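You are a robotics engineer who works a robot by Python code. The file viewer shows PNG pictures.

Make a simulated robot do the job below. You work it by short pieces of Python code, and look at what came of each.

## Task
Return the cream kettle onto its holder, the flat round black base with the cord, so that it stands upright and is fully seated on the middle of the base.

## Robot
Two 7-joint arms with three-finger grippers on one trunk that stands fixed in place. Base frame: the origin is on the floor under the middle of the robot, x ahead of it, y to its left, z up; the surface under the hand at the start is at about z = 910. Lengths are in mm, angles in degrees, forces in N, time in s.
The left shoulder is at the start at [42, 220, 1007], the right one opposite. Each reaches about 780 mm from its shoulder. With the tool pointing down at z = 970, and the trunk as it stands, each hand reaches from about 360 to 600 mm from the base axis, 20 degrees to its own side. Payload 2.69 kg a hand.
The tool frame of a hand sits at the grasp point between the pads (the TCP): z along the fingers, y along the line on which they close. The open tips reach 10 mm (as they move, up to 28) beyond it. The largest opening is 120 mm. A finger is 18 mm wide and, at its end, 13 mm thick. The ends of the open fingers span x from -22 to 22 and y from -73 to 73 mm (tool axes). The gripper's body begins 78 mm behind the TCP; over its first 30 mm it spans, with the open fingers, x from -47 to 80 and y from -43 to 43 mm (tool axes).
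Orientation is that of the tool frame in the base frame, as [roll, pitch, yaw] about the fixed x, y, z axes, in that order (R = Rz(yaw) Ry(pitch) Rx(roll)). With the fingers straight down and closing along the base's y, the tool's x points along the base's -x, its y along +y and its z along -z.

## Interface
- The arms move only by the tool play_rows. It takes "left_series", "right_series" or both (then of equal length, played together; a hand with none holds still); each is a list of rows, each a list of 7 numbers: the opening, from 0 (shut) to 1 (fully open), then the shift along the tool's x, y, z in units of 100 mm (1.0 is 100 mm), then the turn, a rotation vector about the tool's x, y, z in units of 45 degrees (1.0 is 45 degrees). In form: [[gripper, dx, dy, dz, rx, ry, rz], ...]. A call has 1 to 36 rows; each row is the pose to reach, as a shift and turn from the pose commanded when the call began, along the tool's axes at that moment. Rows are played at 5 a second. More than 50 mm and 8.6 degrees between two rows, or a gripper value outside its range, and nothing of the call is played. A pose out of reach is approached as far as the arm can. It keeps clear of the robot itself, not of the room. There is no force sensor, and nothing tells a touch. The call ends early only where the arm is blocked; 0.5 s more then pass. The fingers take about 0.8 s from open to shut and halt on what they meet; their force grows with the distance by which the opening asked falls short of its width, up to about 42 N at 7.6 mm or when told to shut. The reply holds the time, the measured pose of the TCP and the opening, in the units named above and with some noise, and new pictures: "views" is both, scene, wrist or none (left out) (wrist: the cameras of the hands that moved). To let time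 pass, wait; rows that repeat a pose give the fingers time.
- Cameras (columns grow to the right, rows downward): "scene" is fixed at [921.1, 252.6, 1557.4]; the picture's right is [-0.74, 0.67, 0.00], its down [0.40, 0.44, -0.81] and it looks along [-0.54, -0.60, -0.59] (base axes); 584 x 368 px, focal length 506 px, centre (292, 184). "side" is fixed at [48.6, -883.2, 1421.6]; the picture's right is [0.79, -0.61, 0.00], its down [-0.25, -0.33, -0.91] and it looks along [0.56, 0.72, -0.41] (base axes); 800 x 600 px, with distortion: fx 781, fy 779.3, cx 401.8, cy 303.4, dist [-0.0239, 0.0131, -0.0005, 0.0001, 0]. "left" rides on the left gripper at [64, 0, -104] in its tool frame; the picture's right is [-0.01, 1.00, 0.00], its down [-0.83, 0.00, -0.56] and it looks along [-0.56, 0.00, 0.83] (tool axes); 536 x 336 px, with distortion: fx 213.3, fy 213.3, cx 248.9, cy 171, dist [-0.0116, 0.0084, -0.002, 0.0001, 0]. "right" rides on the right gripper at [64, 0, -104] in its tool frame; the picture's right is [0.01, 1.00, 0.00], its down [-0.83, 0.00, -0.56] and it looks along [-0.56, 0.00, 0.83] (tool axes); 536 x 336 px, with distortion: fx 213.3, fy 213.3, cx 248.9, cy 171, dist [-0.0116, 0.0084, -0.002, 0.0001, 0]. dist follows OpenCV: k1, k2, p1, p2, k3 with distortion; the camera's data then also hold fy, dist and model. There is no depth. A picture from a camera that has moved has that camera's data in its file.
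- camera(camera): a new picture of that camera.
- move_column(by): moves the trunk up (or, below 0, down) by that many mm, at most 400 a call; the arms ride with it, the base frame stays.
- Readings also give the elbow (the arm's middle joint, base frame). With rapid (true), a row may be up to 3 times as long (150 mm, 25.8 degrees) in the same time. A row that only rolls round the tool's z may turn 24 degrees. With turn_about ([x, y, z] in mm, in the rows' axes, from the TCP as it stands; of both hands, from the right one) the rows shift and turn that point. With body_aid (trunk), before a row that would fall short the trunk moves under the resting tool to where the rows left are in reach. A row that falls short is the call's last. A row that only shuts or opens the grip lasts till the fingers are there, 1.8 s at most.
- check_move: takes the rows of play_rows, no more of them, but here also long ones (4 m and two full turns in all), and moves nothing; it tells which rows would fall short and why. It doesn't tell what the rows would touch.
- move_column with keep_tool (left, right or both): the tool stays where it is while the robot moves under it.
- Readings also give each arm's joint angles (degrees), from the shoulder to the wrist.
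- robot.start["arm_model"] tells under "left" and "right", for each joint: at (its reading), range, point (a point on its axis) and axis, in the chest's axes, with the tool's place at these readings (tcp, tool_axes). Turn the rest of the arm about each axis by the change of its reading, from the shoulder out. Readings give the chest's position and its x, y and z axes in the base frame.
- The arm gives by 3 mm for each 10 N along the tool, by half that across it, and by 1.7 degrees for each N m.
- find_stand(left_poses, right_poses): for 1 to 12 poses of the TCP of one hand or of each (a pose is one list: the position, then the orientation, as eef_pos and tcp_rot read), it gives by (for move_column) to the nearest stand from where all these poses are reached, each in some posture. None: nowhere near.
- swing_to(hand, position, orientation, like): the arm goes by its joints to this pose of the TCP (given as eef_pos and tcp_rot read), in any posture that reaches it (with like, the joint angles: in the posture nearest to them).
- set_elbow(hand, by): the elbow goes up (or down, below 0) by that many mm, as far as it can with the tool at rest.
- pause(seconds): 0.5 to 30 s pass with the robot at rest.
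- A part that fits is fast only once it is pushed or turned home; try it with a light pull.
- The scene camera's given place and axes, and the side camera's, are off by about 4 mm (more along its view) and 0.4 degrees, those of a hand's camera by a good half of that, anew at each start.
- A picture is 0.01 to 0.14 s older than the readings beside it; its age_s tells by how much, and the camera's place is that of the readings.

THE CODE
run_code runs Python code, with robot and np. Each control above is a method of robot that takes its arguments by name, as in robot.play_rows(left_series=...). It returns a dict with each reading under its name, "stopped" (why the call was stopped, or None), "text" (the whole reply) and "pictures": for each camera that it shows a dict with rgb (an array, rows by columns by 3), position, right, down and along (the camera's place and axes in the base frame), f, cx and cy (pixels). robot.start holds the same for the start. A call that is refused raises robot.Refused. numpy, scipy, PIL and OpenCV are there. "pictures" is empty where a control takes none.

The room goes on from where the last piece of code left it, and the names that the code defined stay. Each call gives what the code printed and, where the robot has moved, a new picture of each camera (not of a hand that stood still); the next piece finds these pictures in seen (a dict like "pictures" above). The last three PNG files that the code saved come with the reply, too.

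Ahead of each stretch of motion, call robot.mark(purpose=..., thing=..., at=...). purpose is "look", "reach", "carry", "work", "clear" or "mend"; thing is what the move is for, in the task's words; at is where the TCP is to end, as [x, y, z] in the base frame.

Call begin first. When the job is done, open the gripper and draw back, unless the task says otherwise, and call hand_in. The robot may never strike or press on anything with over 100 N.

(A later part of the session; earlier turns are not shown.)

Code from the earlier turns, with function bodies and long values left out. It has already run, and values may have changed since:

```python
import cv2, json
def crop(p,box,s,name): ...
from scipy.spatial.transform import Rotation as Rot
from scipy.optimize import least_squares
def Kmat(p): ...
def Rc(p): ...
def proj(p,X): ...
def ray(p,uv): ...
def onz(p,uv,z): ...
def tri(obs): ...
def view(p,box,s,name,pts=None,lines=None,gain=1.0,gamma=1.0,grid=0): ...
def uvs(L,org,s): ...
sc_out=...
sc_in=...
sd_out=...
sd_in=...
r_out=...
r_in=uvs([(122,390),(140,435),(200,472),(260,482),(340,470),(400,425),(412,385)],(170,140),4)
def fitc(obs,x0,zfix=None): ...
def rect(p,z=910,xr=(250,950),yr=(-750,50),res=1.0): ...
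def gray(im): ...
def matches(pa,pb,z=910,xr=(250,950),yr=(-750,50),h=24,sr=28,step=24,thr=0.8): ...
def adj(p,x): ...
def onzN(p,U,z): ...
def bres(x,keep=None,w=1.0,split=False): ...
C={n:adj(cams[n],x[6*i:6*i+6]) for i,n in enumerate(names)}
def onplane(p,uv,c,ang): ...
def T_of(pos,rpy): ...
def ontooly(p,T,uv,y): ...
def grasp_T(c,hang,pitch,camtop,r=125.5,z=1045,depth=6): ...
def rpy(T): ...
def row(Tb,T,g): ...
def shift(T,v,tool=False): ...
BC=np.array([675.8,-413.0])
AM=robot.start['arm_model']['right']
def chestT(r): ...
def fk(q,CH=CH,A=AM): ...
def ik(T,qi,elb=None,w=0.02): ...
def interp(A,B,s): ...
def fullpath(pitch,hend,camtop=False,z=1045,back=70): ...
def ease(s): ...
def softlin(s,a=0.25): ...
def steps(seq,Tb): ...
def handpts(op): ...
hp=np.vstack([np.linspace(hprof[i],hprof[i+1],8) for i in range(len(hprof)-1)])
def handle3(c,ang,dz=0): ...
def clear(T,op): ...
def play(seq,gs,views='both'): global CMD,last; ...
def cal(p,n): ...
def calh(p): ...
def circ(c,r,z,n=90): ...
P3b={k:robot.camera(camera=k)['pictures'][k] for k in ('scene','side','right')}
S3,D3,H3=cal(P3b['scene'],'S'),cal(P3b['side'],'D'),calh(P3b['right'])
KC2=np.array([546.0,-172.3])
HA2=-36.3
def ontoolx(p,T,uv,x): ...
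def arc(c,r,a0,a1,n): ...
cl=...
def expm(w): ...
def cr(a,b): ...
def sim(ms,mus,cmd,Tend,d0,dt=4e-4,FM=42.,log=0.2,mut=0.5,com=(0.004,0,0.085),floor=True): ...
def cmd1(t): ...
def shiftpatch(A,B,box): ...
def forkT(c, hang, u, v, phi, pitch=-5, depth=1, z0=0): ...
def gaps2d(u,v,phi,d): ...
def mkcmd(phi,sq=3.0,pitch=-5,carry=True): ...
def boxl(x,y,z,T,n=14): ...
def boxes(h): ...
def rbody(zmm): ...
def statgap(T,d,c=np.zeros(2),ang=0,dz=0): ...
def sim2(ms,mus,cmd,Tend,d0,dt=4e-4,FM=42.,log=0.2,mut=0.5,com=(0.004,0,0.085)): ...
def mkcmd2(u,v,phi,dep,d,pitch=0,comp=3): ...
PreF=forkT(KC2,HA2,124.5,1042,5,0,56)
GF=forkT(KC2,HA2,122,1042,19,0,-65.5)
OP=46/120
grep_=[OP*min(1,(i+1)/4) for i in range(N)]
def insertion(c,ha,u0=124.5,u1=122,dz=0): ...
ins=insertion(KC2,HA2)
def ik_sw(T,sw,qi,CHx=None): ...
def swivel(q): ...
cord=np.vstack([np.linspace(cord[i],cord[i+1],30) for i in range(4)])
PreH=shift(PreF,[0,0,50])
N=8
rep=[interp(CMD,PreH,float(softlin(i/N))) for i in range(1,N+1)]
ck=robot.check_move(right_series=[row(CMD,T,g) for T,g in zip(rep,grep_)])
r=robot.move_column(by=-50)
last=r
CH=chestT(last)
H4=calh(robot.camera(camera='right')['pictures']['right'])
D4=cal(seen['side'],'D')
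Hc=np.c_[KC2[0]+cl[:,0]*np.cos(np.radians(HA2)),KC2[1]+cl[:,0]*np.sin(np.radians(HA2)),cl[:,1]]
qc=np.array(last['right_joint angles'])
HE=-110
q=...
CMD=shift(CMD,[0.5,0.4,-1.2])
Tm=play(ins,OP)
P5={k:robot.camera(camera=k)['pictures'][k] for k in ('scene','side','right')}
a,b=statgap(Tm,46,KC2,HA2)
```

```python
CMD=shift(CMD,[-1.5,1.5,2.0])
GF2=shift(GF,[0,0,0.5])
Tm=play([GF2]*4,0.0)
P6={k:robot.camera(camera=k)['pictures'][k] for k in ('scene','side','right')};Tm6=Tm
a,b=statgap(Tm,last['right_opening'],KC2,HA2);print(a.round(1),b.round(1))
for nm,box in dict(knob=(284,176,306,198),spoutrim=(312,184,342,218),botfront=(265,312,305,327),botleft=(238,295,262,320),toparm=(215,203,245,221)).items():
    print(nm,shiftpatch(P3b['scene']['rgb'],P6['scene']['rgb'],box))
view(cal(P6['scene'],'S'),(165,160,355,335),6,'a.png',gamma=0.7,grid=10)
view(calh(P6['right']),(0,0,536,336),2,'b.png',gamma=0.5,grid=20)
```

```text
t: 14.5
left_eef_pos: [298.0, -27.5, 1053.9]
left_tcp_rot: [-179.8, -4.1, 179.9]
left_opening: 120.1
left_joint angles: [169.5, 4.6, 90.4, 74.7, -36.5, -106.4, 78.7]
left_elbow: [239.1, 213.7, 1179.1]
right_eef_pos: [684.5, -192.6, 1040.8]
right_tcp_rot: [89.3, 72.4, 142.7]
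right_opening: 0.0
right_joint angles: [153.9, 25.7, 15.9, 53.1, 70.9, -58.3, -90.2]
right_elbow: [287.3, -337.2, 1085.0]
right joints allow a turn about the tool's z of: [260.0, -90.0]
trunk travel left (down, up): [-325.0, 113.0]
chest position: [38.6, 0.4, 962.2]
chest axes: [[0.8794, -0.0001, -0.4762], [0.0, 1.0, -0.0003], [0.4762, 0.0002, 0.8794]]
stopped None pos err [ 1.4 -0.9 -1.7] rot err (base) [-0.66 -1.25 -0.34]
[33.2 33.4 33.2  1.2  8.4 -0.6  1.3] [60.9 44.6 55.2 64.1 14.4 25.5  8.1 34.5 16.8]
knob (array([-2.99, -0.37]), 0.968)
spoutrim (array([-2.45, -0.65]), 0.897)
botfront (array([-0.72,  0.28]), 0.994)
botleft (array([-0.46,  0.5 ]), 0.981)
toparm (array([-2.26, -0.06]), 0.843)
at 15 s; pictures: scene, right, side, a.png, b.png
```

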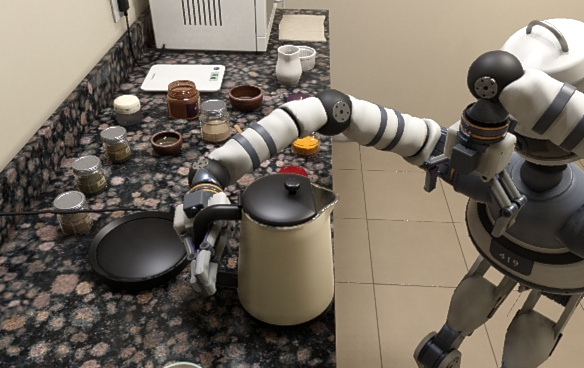

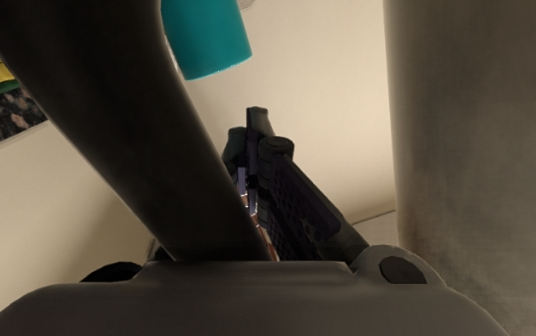

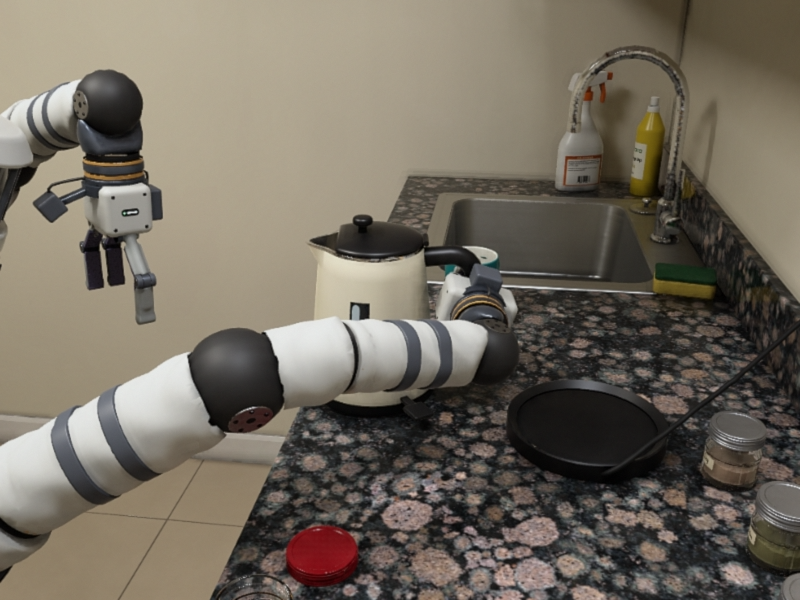

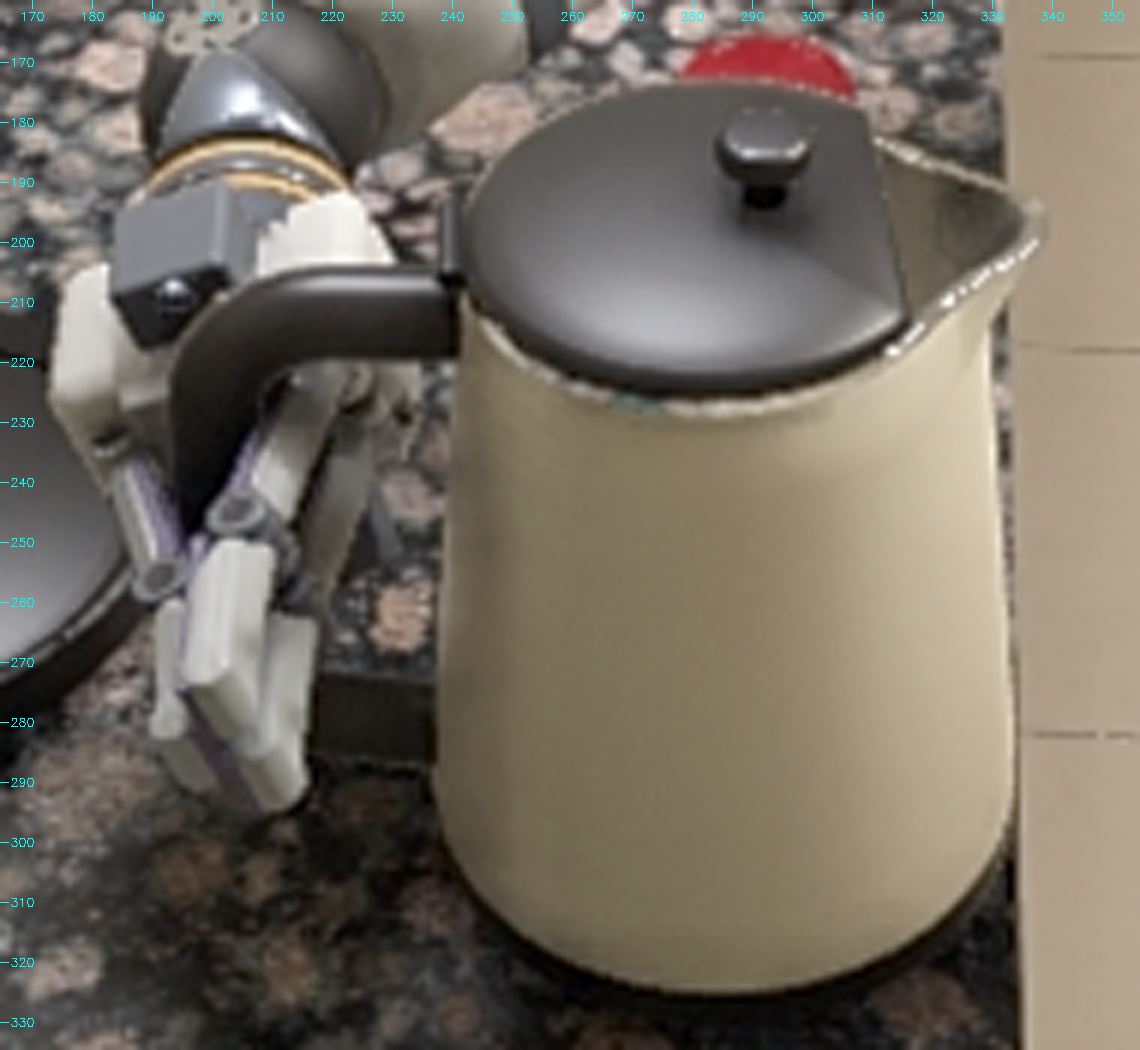

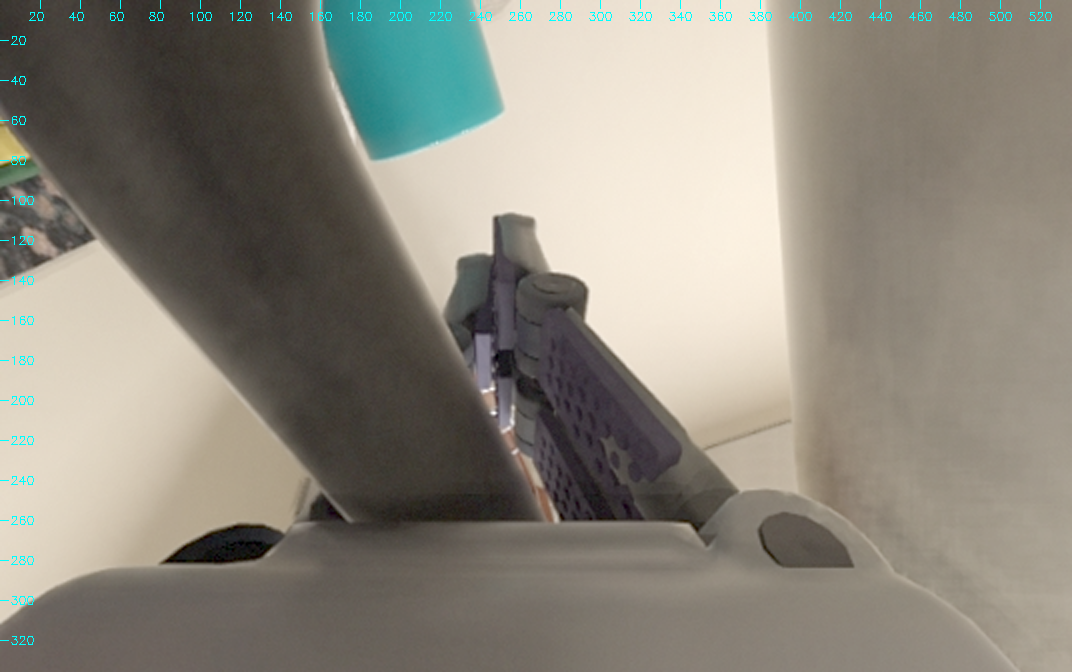

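```python
HEND=-111
EF=forkT(BC,HEND,122,1042+14,19,0,-65.5)
robot.mark(purpose='carry',thing='cream kettle onto its round black base',at=[round(float(v),1) for v in EF[:3,3]])
seq=[forkT(KC2,HA2,122,1042.5+42*float(ease(i/9)),19+1.5*min(1,i/3),0,-65.5) for i in range(1,10)]
Tm=play(seq,0.0)
P7={k:robot.camera(camera=k)['pictures'][k] for k in ('scene','side','right')};Tm7=Tm
view(cal(P7['scene'],'S'),(165,135,355,320),6,'a.png',gamma=0.7,grid=10)
view(cal(P7['side'],'D'),(290,165,540,420),4,'b.png',gamma=0.7,grid=20)
```

```text
t: 17.4
left_eef_pos: [297.7, -28.9, 1053.9]
left_tcp_rot: [-179.8, -4.1, 179.9]
left_opening: 120.1
left_joint angles: [169.5, 4.6, 90.4, 74.7, -36.5, -106.3, 78.7]
left_elbow: [239.1, 213.7, 1179.1]
right_eef_pos: [683.2, -193.3, 1084.3]
right_tcp_rot: [90.0, 69.4, 144.1]
right_opening: 0.0
right_joint angles: [156.2, 23.7, 14.7, 47.5, 68.4, -60.1, -78.7]
right_elbow: [286.7, -332.5, 1096.0]
right joints allow a turn about the tool's z of: [250.0, -100.0]
trunk travel left (down, up): [-325.0, 113.0]
chest position: [39.6, -0.4, 963.3]
chest axes: [[0.8789, 0.0001, -0.477], [0.0, 1.0, 0.0003], [0.477, -0.0003, 0.8789]]
stopped None pos err [ 0.1 -1.6 -0.2] rot err (base) [0.06 0.08 0.4 ]
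at 17 s; pictures: scene, right, side, a.png, b.png
```

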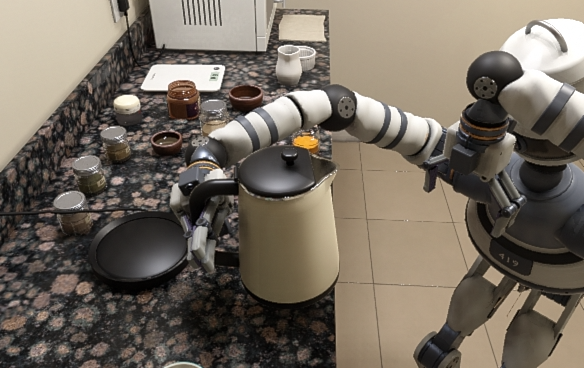

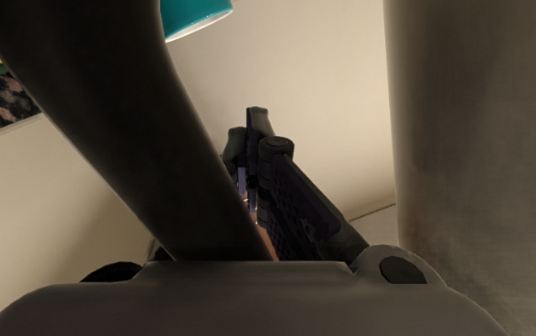

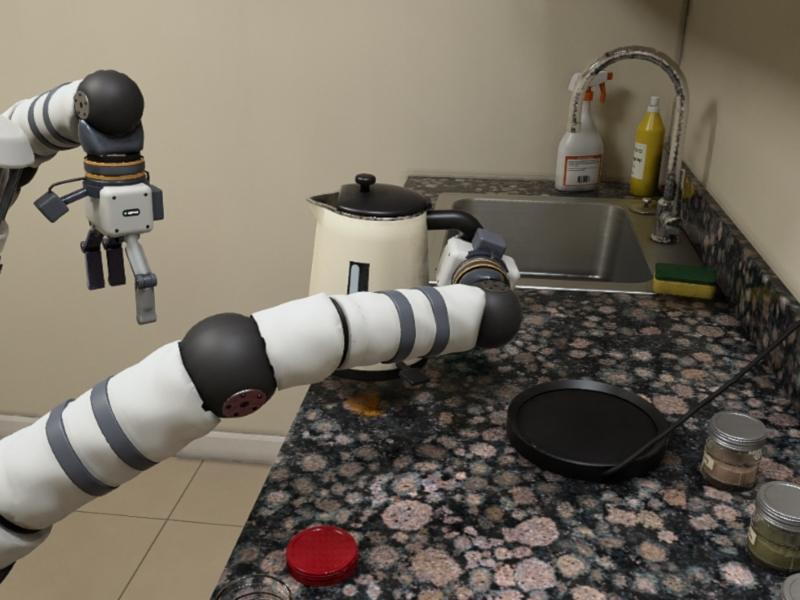

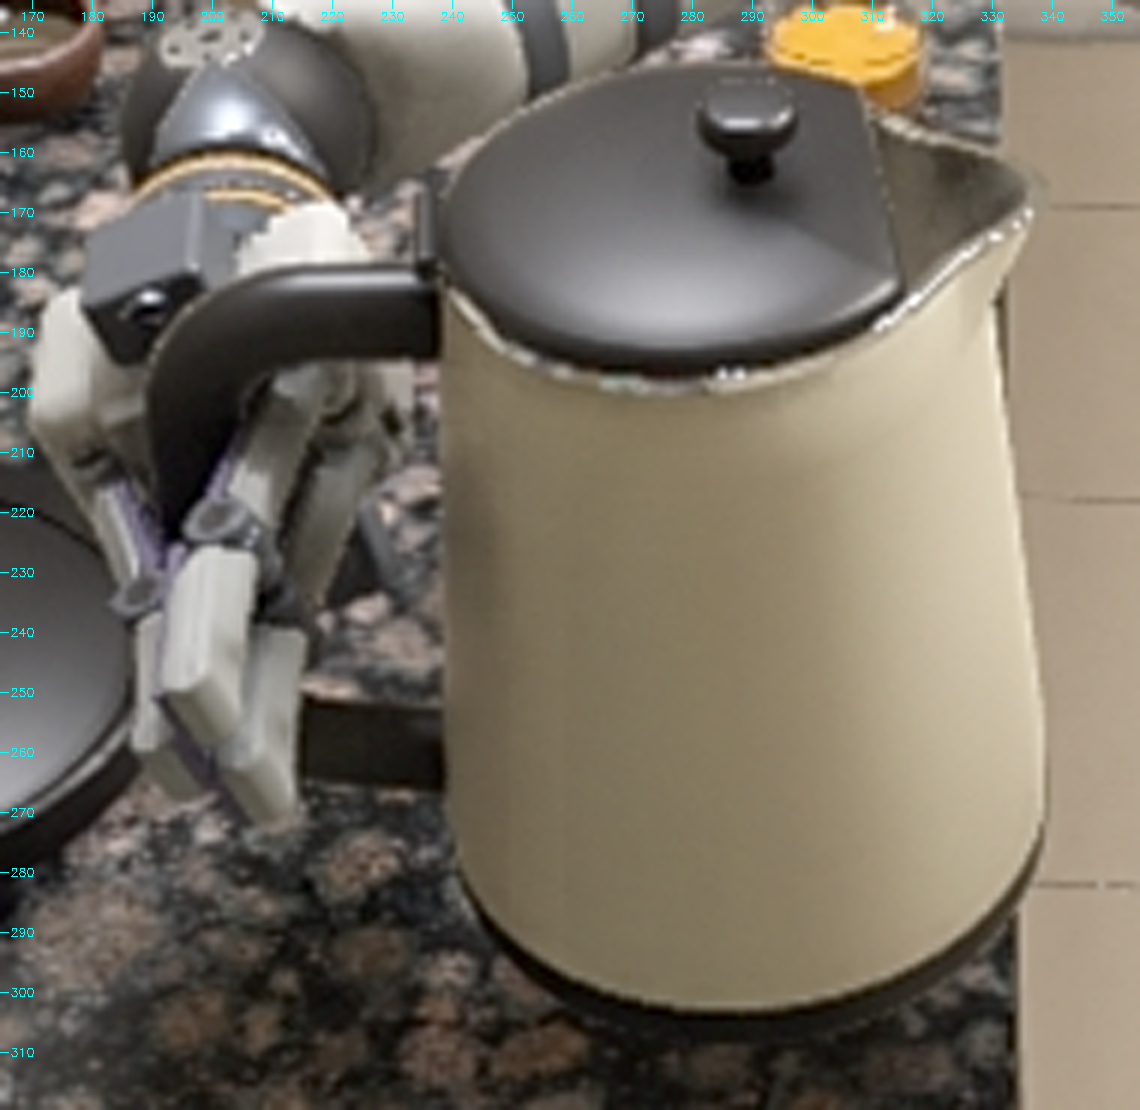

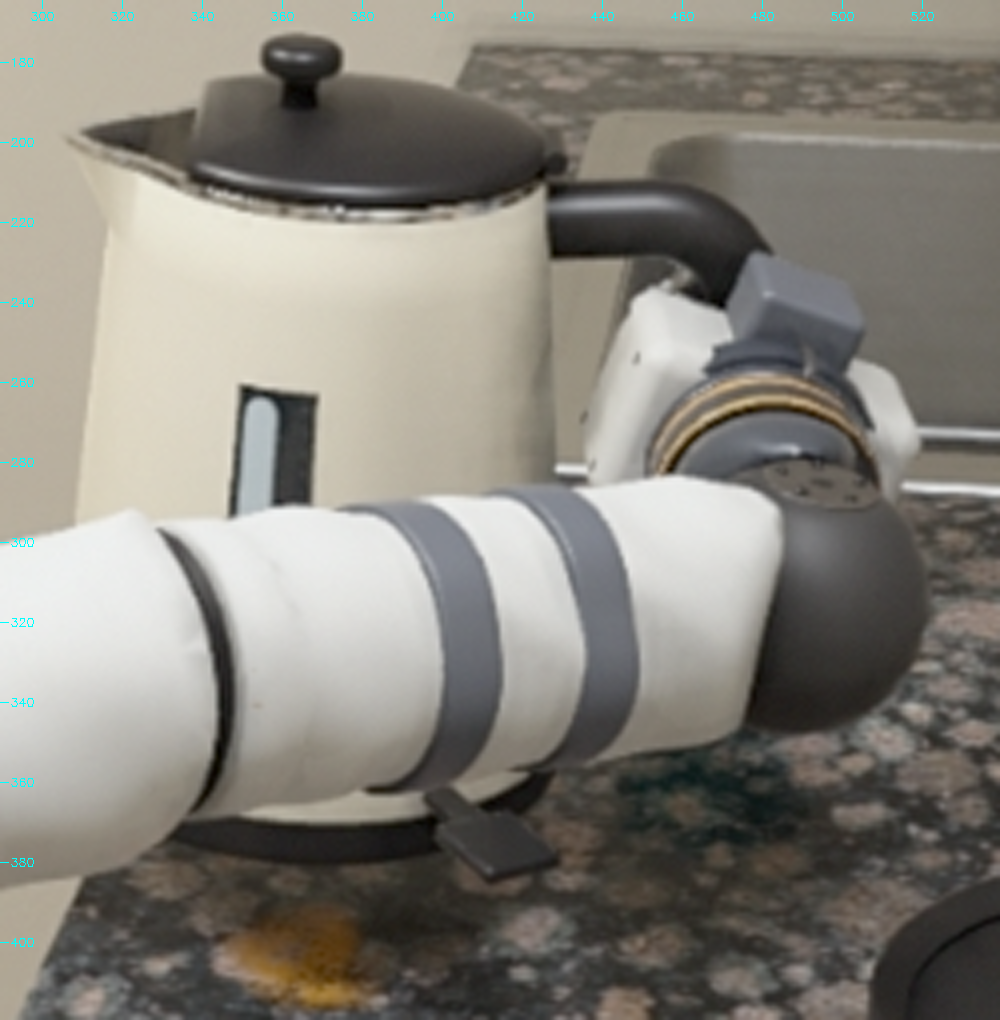

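```python
def KT(c,ang,z=910):
    T=np.eye(4);T[:3,:3]=Rot.from_euler('z',ang,degrees=True).as_matrix();T[:3,3]=[c[0],c[1],z];return T
K2=KT(KC2,HA2)
def tok(T,X): return (np.linalg.inv(T)@np.r_[X,1])[:3]
knob=tok(K2,tri([(S3,uvs([(662,138)],(185,160),6)[0]),(D4,uvs([(255,58)],(295,205),4)[0])])[0])
spout=tok(K2,tri([(S3,uvs([(941,226)],(185,160),6)[0]),(D4,uvs([(33,157)],(295,205),4)[0])])[0])
sw=tok(K2,onz(D3,uvs([(628,950)],(295,220),5)[0],934.4))
def oncone(p,uv,T):
    d=ray(p,uv);ts=np.arange(500,1100,0.05);X=p['position']+ts[:,None]*d;Xk=(X-T[:3,3])@T[:3,:3]
    return Xk[np.argmax(np.hypot(Xk[:,0],Xk[:,1])<rbody(Xk[:,2]+910))]
g1=oncone(D4,uvs([(218,396)],(295,205),4)[0],K2);g2=oncone(D4,uvs([(293,401)],(295,205),4)[0],K2)
print(knob.round(1),spout.round(1),sw.round(1),g1.round(1),g2.round(1))
rimS=uvs([(375,325),(450,385),(540,413),(620,420),(720,405)],(185,160),6);rimD=uvs([(170,215),(250,231),(330,235),(420,226),(490,200)],(295,205),4)
print('rim',fitc([(S3,rimS),(D4,rimD)],[546,-172,1102,61]))
def dcurve(p,W,U):
    q=proj(p,W);a=q[:-1];b=q[1:];out=[]
    for u in U:
        t=np.clip(((u-a)*(b-a)).sum(1)/(((b-a)**2).sum(1)+1e-12),0,1);e=u-(a+t[:,None]*(b-a));i=np.argmin((e**2).sum(1));n=(b[i]-a[i])/np.linalg.norm(b[i]-a[i]);out.append(n[0]*e[i,1]-n[1]*e[i,0])
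    return np.array(out)
BAND=circ((0,0),79.4,15.4,181);RIM=circ((0,0),60.5,192,181)
def fitk(obs,Ti):
    def mk(x):
        T=Ti.copy();T[:3,3]+=x[:3];T[:3,:3]=Rot.from_rotvec(x[3:],degrees=True).as_matrix()@Ti[:3,:3];return T
    def res(x):
        T=mk(x);r=[]
        for p,U,F in obs:
            W=np.atleast_2d(F)@T[:3,:3].T+T[:3,3]
            r.append((proj(p,W)-U).ravel() if len(W)==1 else dcurve(p,W,U))
        return np.concatenate(r)
    s=least_squares(res,np.zeros(6),diff_step=None,x_scale=1.0);T=mk(s.x);sd=np.sqrt(np.diag(np.linalg.inv(s.jac.T@s.jac)))*0.4
    print('bottom centre',T[:3,3].round(1),'axis lean deg',np.degrees(T[:2,2]).round(2),'yaw',np.degrees(np.arctan2(T[1,0],T[0,0])).round(1),'rms px',np.sqrt(np.mean(s.fun**2)).round(2),'sd',sd.round(2));return T
S7,D7=cal(P7['scene'],'S'),cal(P7['side'],'D');a_=lambda L:uvs(L,(165,135),6);b_=lambda L:uvs(L,(290,165),4)
K7=fitk([(S7,a_([(462,870),(500,925),(570,975),(660,1003),(760,1011),(870,990),(960,940),(1020,870)]),BAND),(S7,a_([(747,103)]),knob),(S7,a_([(1043,188)]),spout),(S7,a_([(460,320),(540,368),(640,392),(740,392),(830,370)]),RIM),
 (D7,b_([(230,817),(320,823),(400,821),(500,798)]),BAND),(D7,b_([(302,48)]),knob),(D7,b_([(68,133)]),spout),(D7,b_([(220,208),(300,220),(400,222),(480,214),(540,197)]),RIM),(D7,b_([(241,385)]),g1),(D7,b_([(319,395)]),g2),(D7,b_([(497,843)]),sw)],shift(K2,[0,0,45]))
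TK=np.linalg.inv(Tm7)@K7;print(TK.round(3))
Tup=K2@np.linalg.inv(TK);print('hand pose for upright kettle vs GF',(np.linalg.inv(GF)@Tup)[:3,3].round(1),np.degrees(Rot.from_matrix((np.linalg.inv(GF)@Tup)[:3,:3]).as_rotvec()).round(2))
```

```text
[-12.1   0.5 224.4] [-79.    1.4 194.1] [ 57.8 -98.   24.4] [-22.6 -61.  143.8] [ -1.2 -65.1 143.8]
rim (array([ 550.1, -173.9, 1100.5,   57.4]), np.float64(1.61))
bottom centre [ 541.  -168.6  960.8] axis lean deg [ 3.16 -2.37] yaw -37.7 rms px 0.48 sd [0.39 0.4  0.13 0.12 0.11 0.24]
[[ -0.286  -0.01   -0.958 161.214]
 [ -0.958  -0.03    0.287  77.946]
 [ -0.031   1.     -0.001 -63.414]
 [  0.      0.      0.      1.   ]]
hand pose for upright kettle vs GF [1.  3.  1.8] [-1.68  0.61 -2.35]
at 17 s; pictures: none, as the robot has not moved
```

```python
iTK=np.linalg.inv(TK)
Kc=CMD@TK; yaw0=np.degrees(np.arctan2(Kc[1,0],Kc[0,0])); lean0=Rot.from_matrix(Kc[:3,:3]@KT((0,0),yaw0)[:3,:3].T).as_rotvec()
N=20;Ks=[]
for i in range(1,N+1):
    s=float(softlin(i/N,0.3));K=KT(Kc[:2,3]*(1-s)+BC*s,yaw0*(1-s)+HEND*s,Kc[2,3]+(944-Kc[2,3])*ease(np.clip((i/N-0.6)/0.4,0,1)))
    K[:3,:3]=Rot.from_rotvec(lean0*(1-ease(min(1,i/8)))).as_matrix()@K[:3,:3];Ks.append(K)
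seq=[K@iTK for K in Ks];print(steps(seq,CMD).T)
def lowclear(K):
    B=circ((0,0),79.5,0,60)@K[:3,:3].T+K[:3,3];H=np.c_[hp[:,0],0*hp[:,0],hp[:,1]-910]@K[:3,:3].T+K[:3,3]
    return round(B[:,2].min()),round(np.linalg.norm(B[:,None]-cord[None],axis=2).min()-3),round(np.linalg.norm(H[:,None]-cord[None],axis=2).min()-14)
print([lowclear(K) for K in Ks])
Kend=KT(BC,HEND,923);Tend=Kend@iTK
ck=robot.check_move(right_series=[row(CMD,T,0) for T in seq+[interp(seq[-1],Tend,.5),Tend]+[forkT(BC,HEND,124.5,1056,5,0,d) for d in(-30,0,30,56,70)]]);print(ck['text'])
assert 'every row' in ck['text']
robot.mark(purpose='carry',thing='cream kettle onto its round black base',at=[round(float(v),1) for v in Tend[:3,3]])
Tm=play(seq,0.0)
P8={k:robot.camera(camera=k)['pictures'][k] for k in ('scene','side','right')};Tm8=Tm
S8,D8=cal(P8['scene'],'S'),cal(P8['side'],'D')
K8=Tm@TK;print(K8.round(3))
W=lambda F,K:np.atleast_2d(F)@K[:3,:3].T+K[:3,3]
view(S8,(60,100,215,305),5,'a.png',gamma=0.7,grid=10)
view(D8,(490,220,700,500),4,'b.png',gamma=0.7,grid=20)
```

```text
[[ 2.3  7.  11.8 16.6 21.4 26.1 28.3 28.1 27.6 26.8 26.  25.1 24.2 23.3 20.6 16.4 12.5  8.8  5.3  1.8]
 [ 0.5  1.4  2.3  3.1  4.   4.8  5.2  5.2  5.2  5.2  5.2  5.2  5.2  5.2  4.8  3.9  3.   2.2  1.3  0.4]]
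[(956, 247, 243), (956, 242, 237), (957, 234, 228), (958, 223, 215), (959, 209, 199), (960, 192, 180), (961, 174, 159), (961, 155, 140), (961, 138, 121), (961, 120, 104), (961, 104, 90), (961, 88, 77), (960, 73, 65), (958, 57, 55), (955, 43, 47), (952, 30, 41), (949, 20, 35), (947, 13, 30), (945, 9, 27), (944, 7, 26)]
every row is in reach
t: 22.2
left_eef_pos: [297.8, -29.3, 1053.8]
left_tcp_rot: [-179.8, -4.1, 179.9]
left_opening: 120.1
left_joint angles: [170.0, 4.4, 90.6, 74.0, -36.4, -106.9, 78.6]
left_elbow: [236.7, 216.0, 1177.0]
right_eef_pos: [698.4, -551.2, 1075.8]
right_tcp_rot: [96.5, 76.4, 76.9]
right_opening: 0.0
right_joint angles: [165.7, 24.2, -18.3, 56.5, 139.5, -16.2, -131.5]
right_elbow: [254.8, -347.5, 1124.6]
right joints allow a turn about the tool's z of: [350.0, -120.0]
trunk travel left (down, up): [-322.0, 116.0]
chest position: [40.2, -0.7, 959.0]
chest axes: [[0.8766, 0.0003, -0.4812], [0.0, 1.0, 0.0006], [0.4812, -0.0006, 0.8766]]
stopped None pos err [ 2.3 -3.1 -0.2] rot err (base) [-2.48  2.41 -0.16]
[[  -0.36     0.932    0.042  672.862]
 [  -0.931   -0.362    0.043 -421.887]
 [   0.055   -0.024    0.998  939.005]
 [   0.       0.       0.       1.   ]]
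at 22 s; pictures: scene, right, side, a.png, b.png
```

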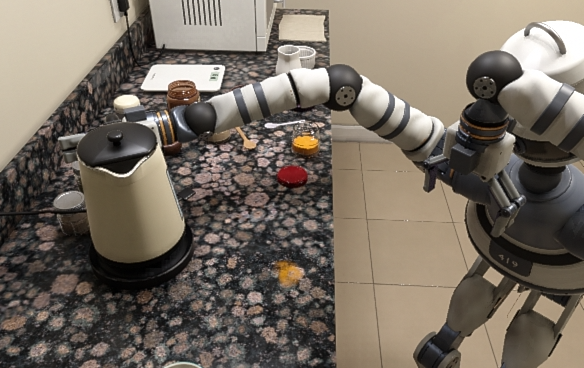

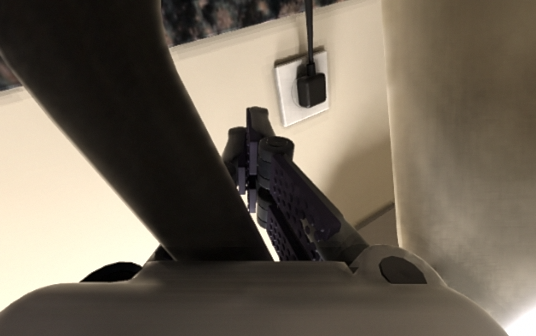

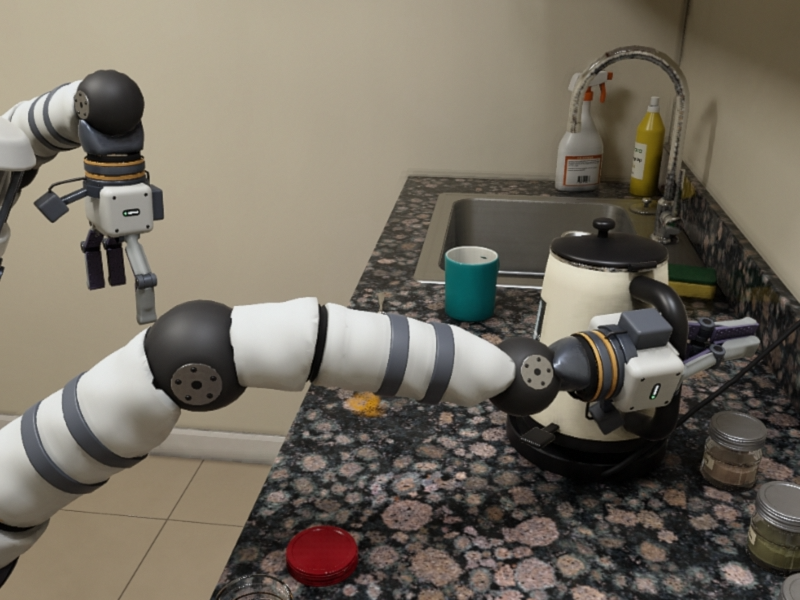

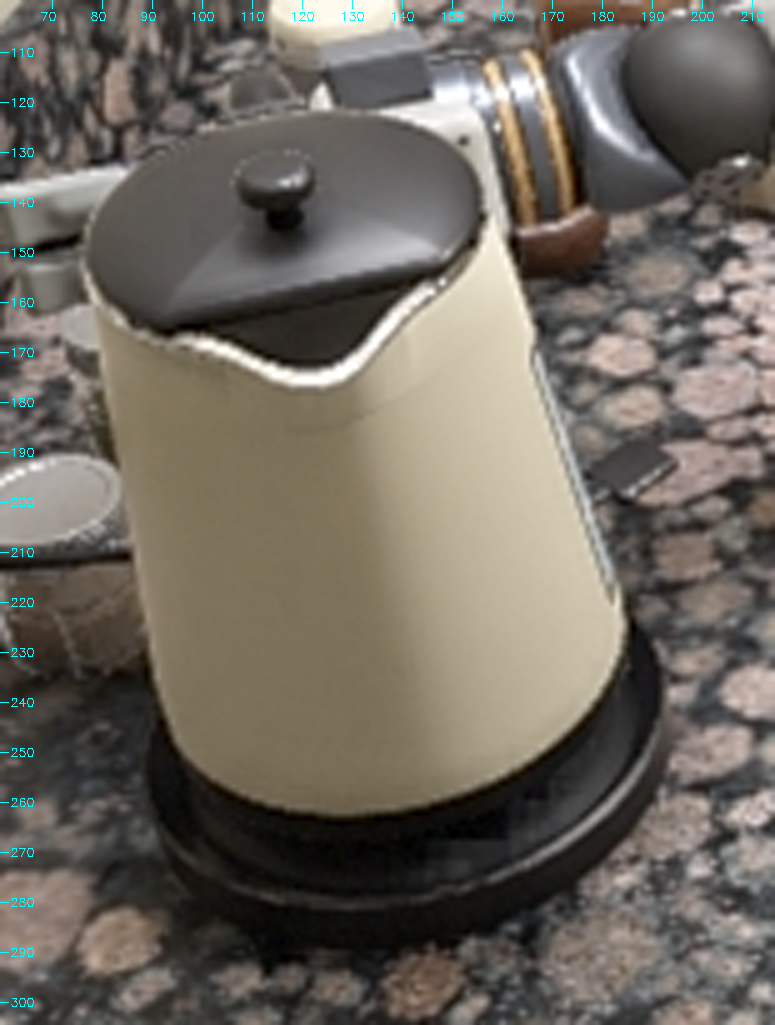

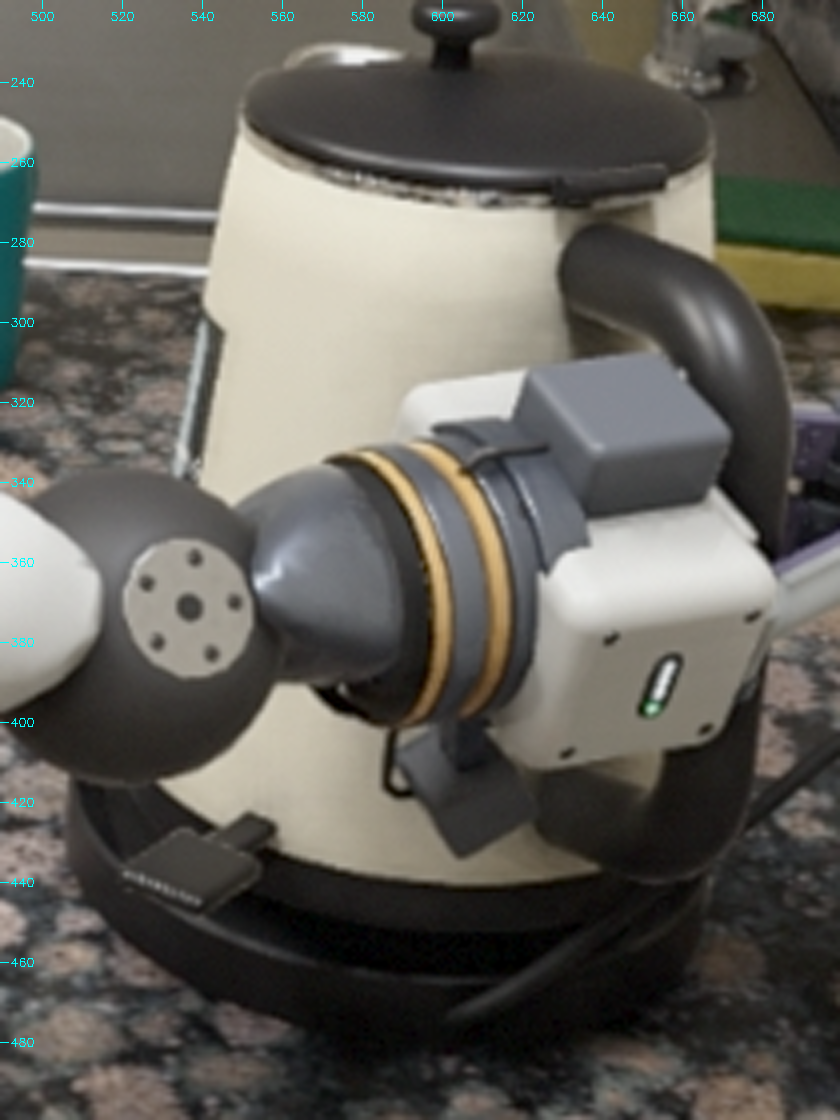

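```python
r=robot.camera(camera='scene');print(r['text']);S8=cal(r['pictures']['scene'],'S');D8=cal(robot.camera(camera='side')['pictures']['side'],'D')
a_=lambda L:uvs(L,(60,100),5);b_=lambda L:uvs(L,(490,220),4)
K8f=fitk([(S8,a_([(168,730),(200,772),(260,803),(340,815),(430,802),(520,765),(590,705),(622,650)]),BAND),(S8,a_([(275,172)]),knob),(S8,a_([(637,466)]),sw),
 (D8,b_([(170,812),(300,865),(400,882),(500,886),(580,877)]),BAND),(D8,b_([(456,8)]),knob),(D8,b_([(260,155),(340,188),(440,205),(520,208),(690,185)]),RIM),(D8,b_([(192,868)]),sw)],K8)
view(S8,(60,100,215,305),5,'a.png',gamma=0.55,grid=10,lines=[W(BAND[::2],K8f),W(RIM[::3],K8f),circ(BC,90,930.5),W(spout,K8f)])
view(D8,(490,390,700,500),6,'b.png',gamma=0.45,grid=20,lines=[W(BAND[::2],K8f),W(circ((0,0),77,0),K8f),circ(BC,90,930.5)])
view(D8,(490,390,700,500),6,'c.png',gamma=0.45,grid=20)
```

```text
taken
bottom centre [ 669.8 -423.8  941. ] axis lean deg [2.27 2.97] yaw -110.1 rms px 0.77 sd [0.34 0.56 0.19 0.2  0.14 0.31]
at 22 s; pictures: a.png, b.png, c.png
```

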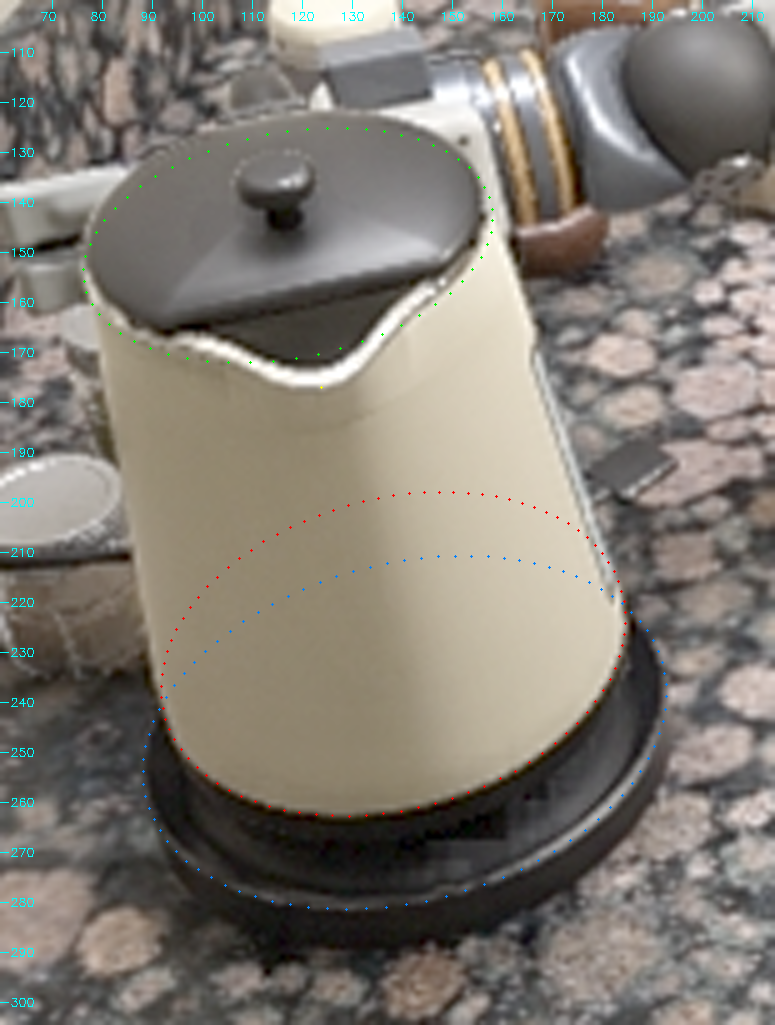

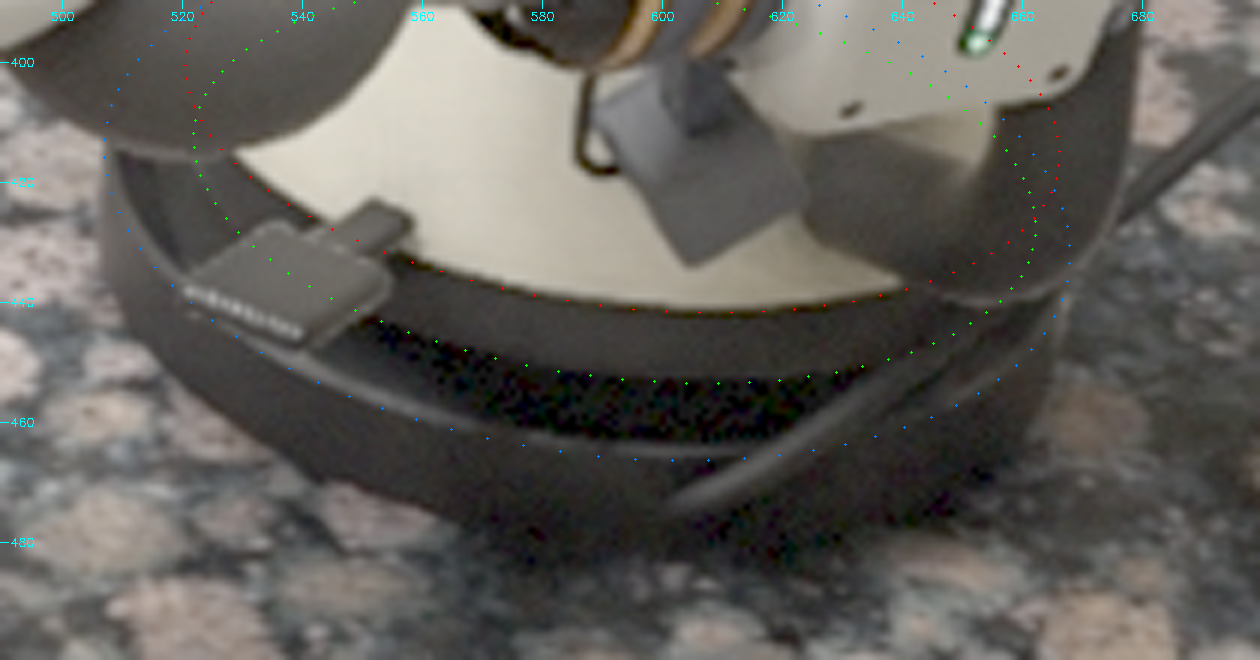

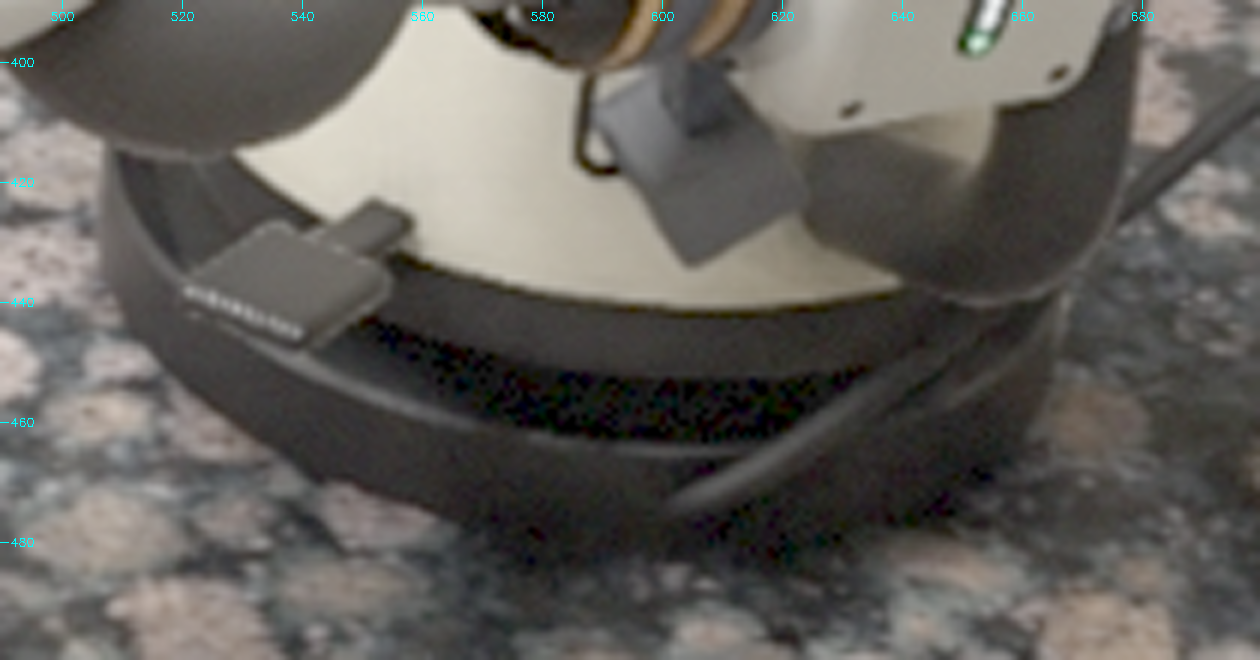

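```python
Kest=interp(K8,K8f,0.7)
def corr(Kfrom,Kto,N,zdelay=0.0):
    out=[]
    for i in range(1,N+1):
        s=float(ease(i/N));K=interp(Kfrom,Kto,s);sz=float(ease(np.clip((i/N-zdelay)/(1-zdelay),0,1)));K[2,3]=Kfrom[2,3]+(Kto[2,3]-Kfrom[2,3])*sz
        out.append(K@np.linalg.inv(Kfrom)@CMD)
    return out
seq=corr(Kest,KT(BC,HEND,938),5,0.4);print(steps(seq,CMD).T)
Tm=play(seq,0.0)
P9={k:robot.camera(camera=k)['pictures'][k] for k in ('scene','side','right')};Tm9=Tm
S9,D9=cal(P9['scene'],'S'),cal(P9['side'],'D')
K9=Tm@np.linalg.inv(Tm8)@K8f;print(K9.round(3));print((Tm@TK).round(3))
view(S9,(60,100,215,305),5,'a.png',gamma=0.6,grid=10)
view(D9,(490,210,700,490),4,'b.png',gamma=0.6,grid=20)
```

```text
[[0.7 1.6 2.5 2.7 1.3]
 [0.4 0.9 1.1 0.9 0.4]]
t: 24.2
left_eef_pos: [297.9, -29.2, 1053.7]
left_tcp_rot: [-179.8, -4.1, -180.0]
left_opening: 120.1
left_joint angles: [170.1, 4.4, 90.6, 73.9, -36.4, -107.0, 78.6]
left_elbow: [238.1, 215.0, 1177.7]
right_eef_pos: [695.1, -547.0, 1067.4]
right_tcp_rot: [89.2, 72.3, 69.4]
right_opening: 0.0
right_joint angles: [165.0, 21.2, -22.7, 60.5, 149.3, -21.6, -131.9]
right_elbow: [260.9, -336.2, 1125.7]
right joints allow a turn about the tool's z of: [340.0, -120.0]
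trunk travel left (down, up): [-322.0, 116.0]
chest position: [40.4, -0.7, 958.5]
chest axes: [[0.8762, 0.0003, -0.482], [0.0, 1.0, 0.0006], [0.482, -0.0005, 0.8762]]
stopped None pos err [ 0.6 -2.4 -0.9] rot err (base) [-1.92  1.7  -0.05]
[[  -0.352    0.936   -0.014  674.601]
 [  -0.936   -0.352   -0.007 -411.729]
 [  -0.011    0.011    1.     938.942]
 [   0.       0.       0.       1.   ]]
[[  -0.368    0.93    -0.011  677.801]
 [  -0.929   -0.369   -0.015 -409.715]
 [  -0.018    0.005    1.     937.244]
 [   0.       0.       0.       1.   ]]
at 24 s; pictures: scene, right, side, a.png, b.png
```

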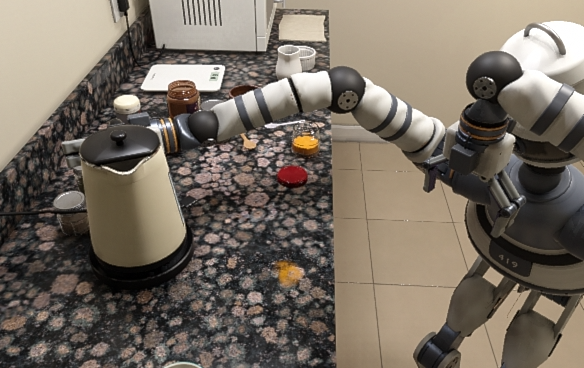

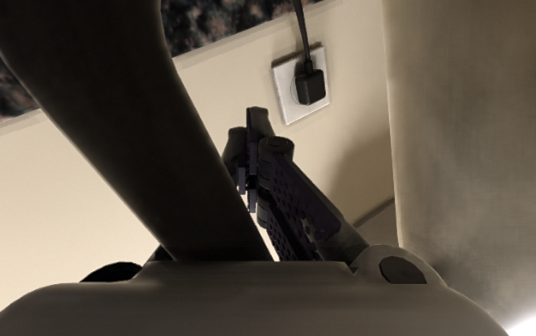

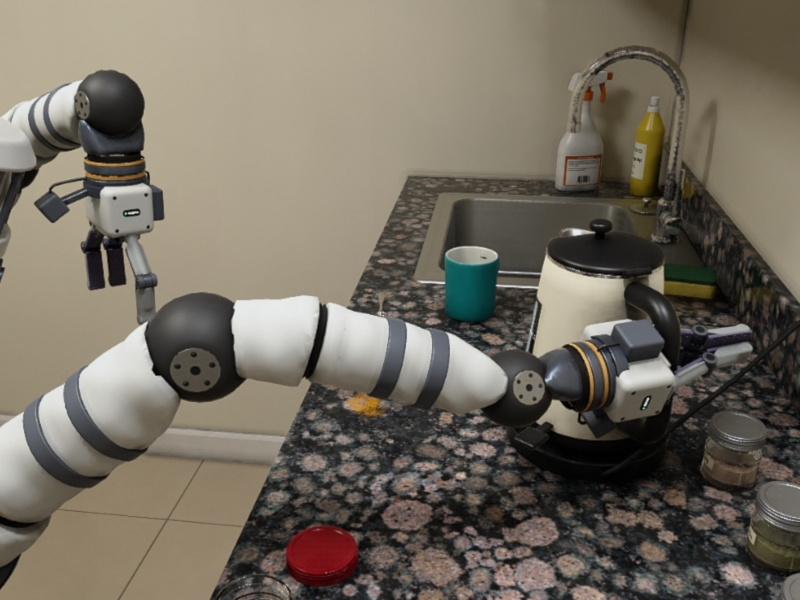

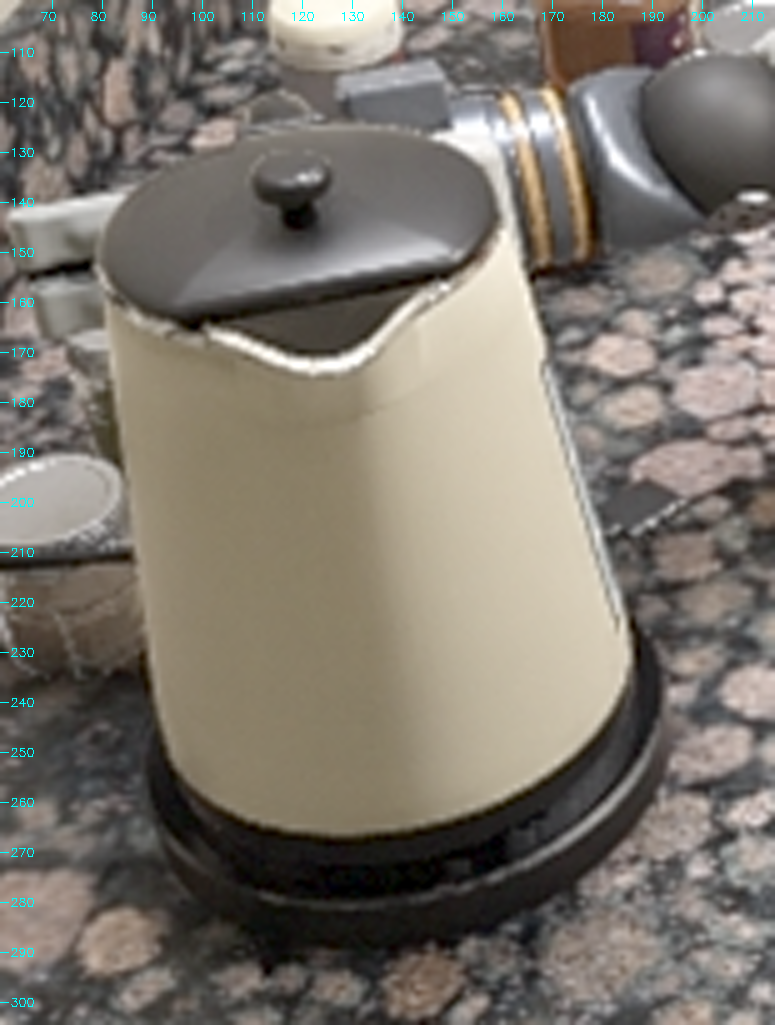

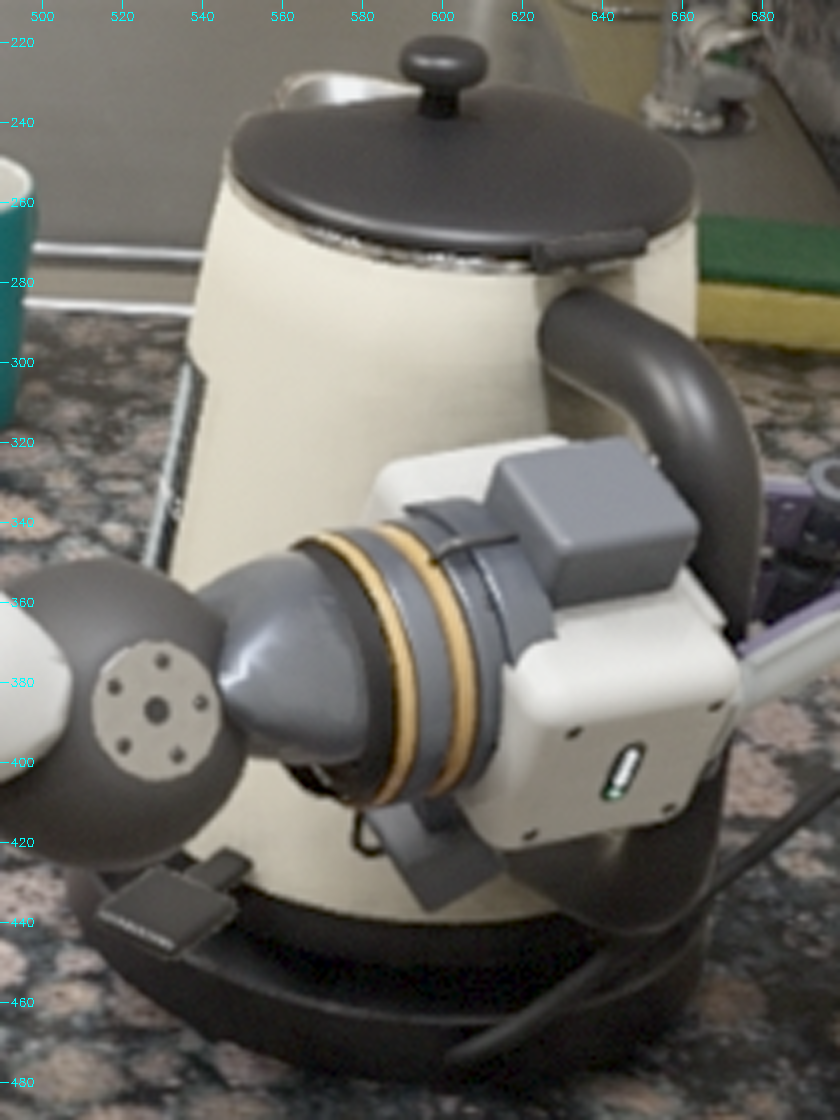

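```python
def bandpts(p,K,angs):
    g=cv2.GaussianBlur(p['rgb'].astype(np.float32).mean(2),(0,0),0.5)
    g=(g/255)**1.0;out=[]
    from scipy.ndimage import map_coordinates
    for a in np.radians(angs):
        X=K[:3,3]+K[:3,2]*15.4+79.4*np.array([np.cos(a),np.sin(a),0]);X[2]-=(K[:3,2]@(X-K[:3,3])-15.4)
        tv=np.array([-np.sin(a),np.cos(a),0]);u0,u1=proj(p,[X,X+tv]);t=(u1-u0)/np.linalg.norm(u1-u0);n=np.array([-t[1],t[0]]);n*=np.sign(n[1])
        ss=np.arange(-4,4.01,0.1);pr=np.mean([map_coordinates(g,(u0+k*t+ss[:,None]*n)[:,::-1].T,order=1) for k in(-1,0,1)],0)
        hi_,lo_=pr[:8].mean(),pr[-8:].mean()
        if hi_-lo_<0.2 or lo_>0.2: continue
        i=np.argmax(pr<(hi_+lo_)/2);out.append(u0+ss[i]*n)
    return np.array(out)
K2chk=fitc([(S3,bandpts(S3,K2,np.arange(-10,115,8))),(D3,bandpts(D3,K2,np.r_[np.arange(-185,-104,8),-80,-72]))],[546,-172,925,79]);print('standing check',K2chk)
bs,bd=bandpts(S9,K9,np.arange(10,135,8)),bandpts(D9,K9,np.arange(-162,-120,4));print(len(bs),len(bd))
a_=lambda L:uvs(L,(60,100),5);b_=lambda L:uvs(L,(490,210),4)
K9f=fitk([(S9,bs,BAND),(S9,a_([(291,170)]),knob),(S9,a_([(640,508)]),sw),(D9,bd,BAND),(D9,b_([(444,55)]),knob),(D9,b_([(245,205),(330,252),(430,270),(510,274),(675,238)]),RIM),(D9,b_([(168,908)]),sw)],K9)
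view(S9,(80,200,205,300),8,'a.png',gamma=0.5,grid=10,lines=[W(BAND[::2],K9f),W(circ((0,0),77,0),K9f),circ(BC,90,930.5)],pts=bs)
view(D9,(490,390,700,500),6,'b.png',gamma=0.45,grid=20,lines=[W(BAND[::2],K9f),W(circ((0,0),77,0),K9f),circ(BC,90,930.5)],pts=bd)
for n,p,U,U2 in (('S',C['S'],sc_out,sc_in),('D',C['D'],sd_out,sd_in),('R',C['R'],r_out,r_in)): print(n,fitc([(p,U2)],[676,-413,924,79],924.2))
```

```text
standing check (array([ 546.6, -172.5,  925.8,   78.7]), np.float64(0.14))
16 8
bottom centre [ 677.7 -410.1  939.7] axis lean deg [-1.1  -0.64] yaw -110.5 rms px 0.55 sd [0.35 0.49 0.17 0.18 0.13 0.31]
S (array([ 675.8, -413.3,  924. ,   78.5]), np.float64(0.56))
D (array([ 676.1, -413.4,  924. ,   79.2]), np.float64(0.36))
R (array([ 674.3, -413.4, -295.7,   79.4]), np.float64(0.78))
at 24 s; pictures: a.png, b.png
```

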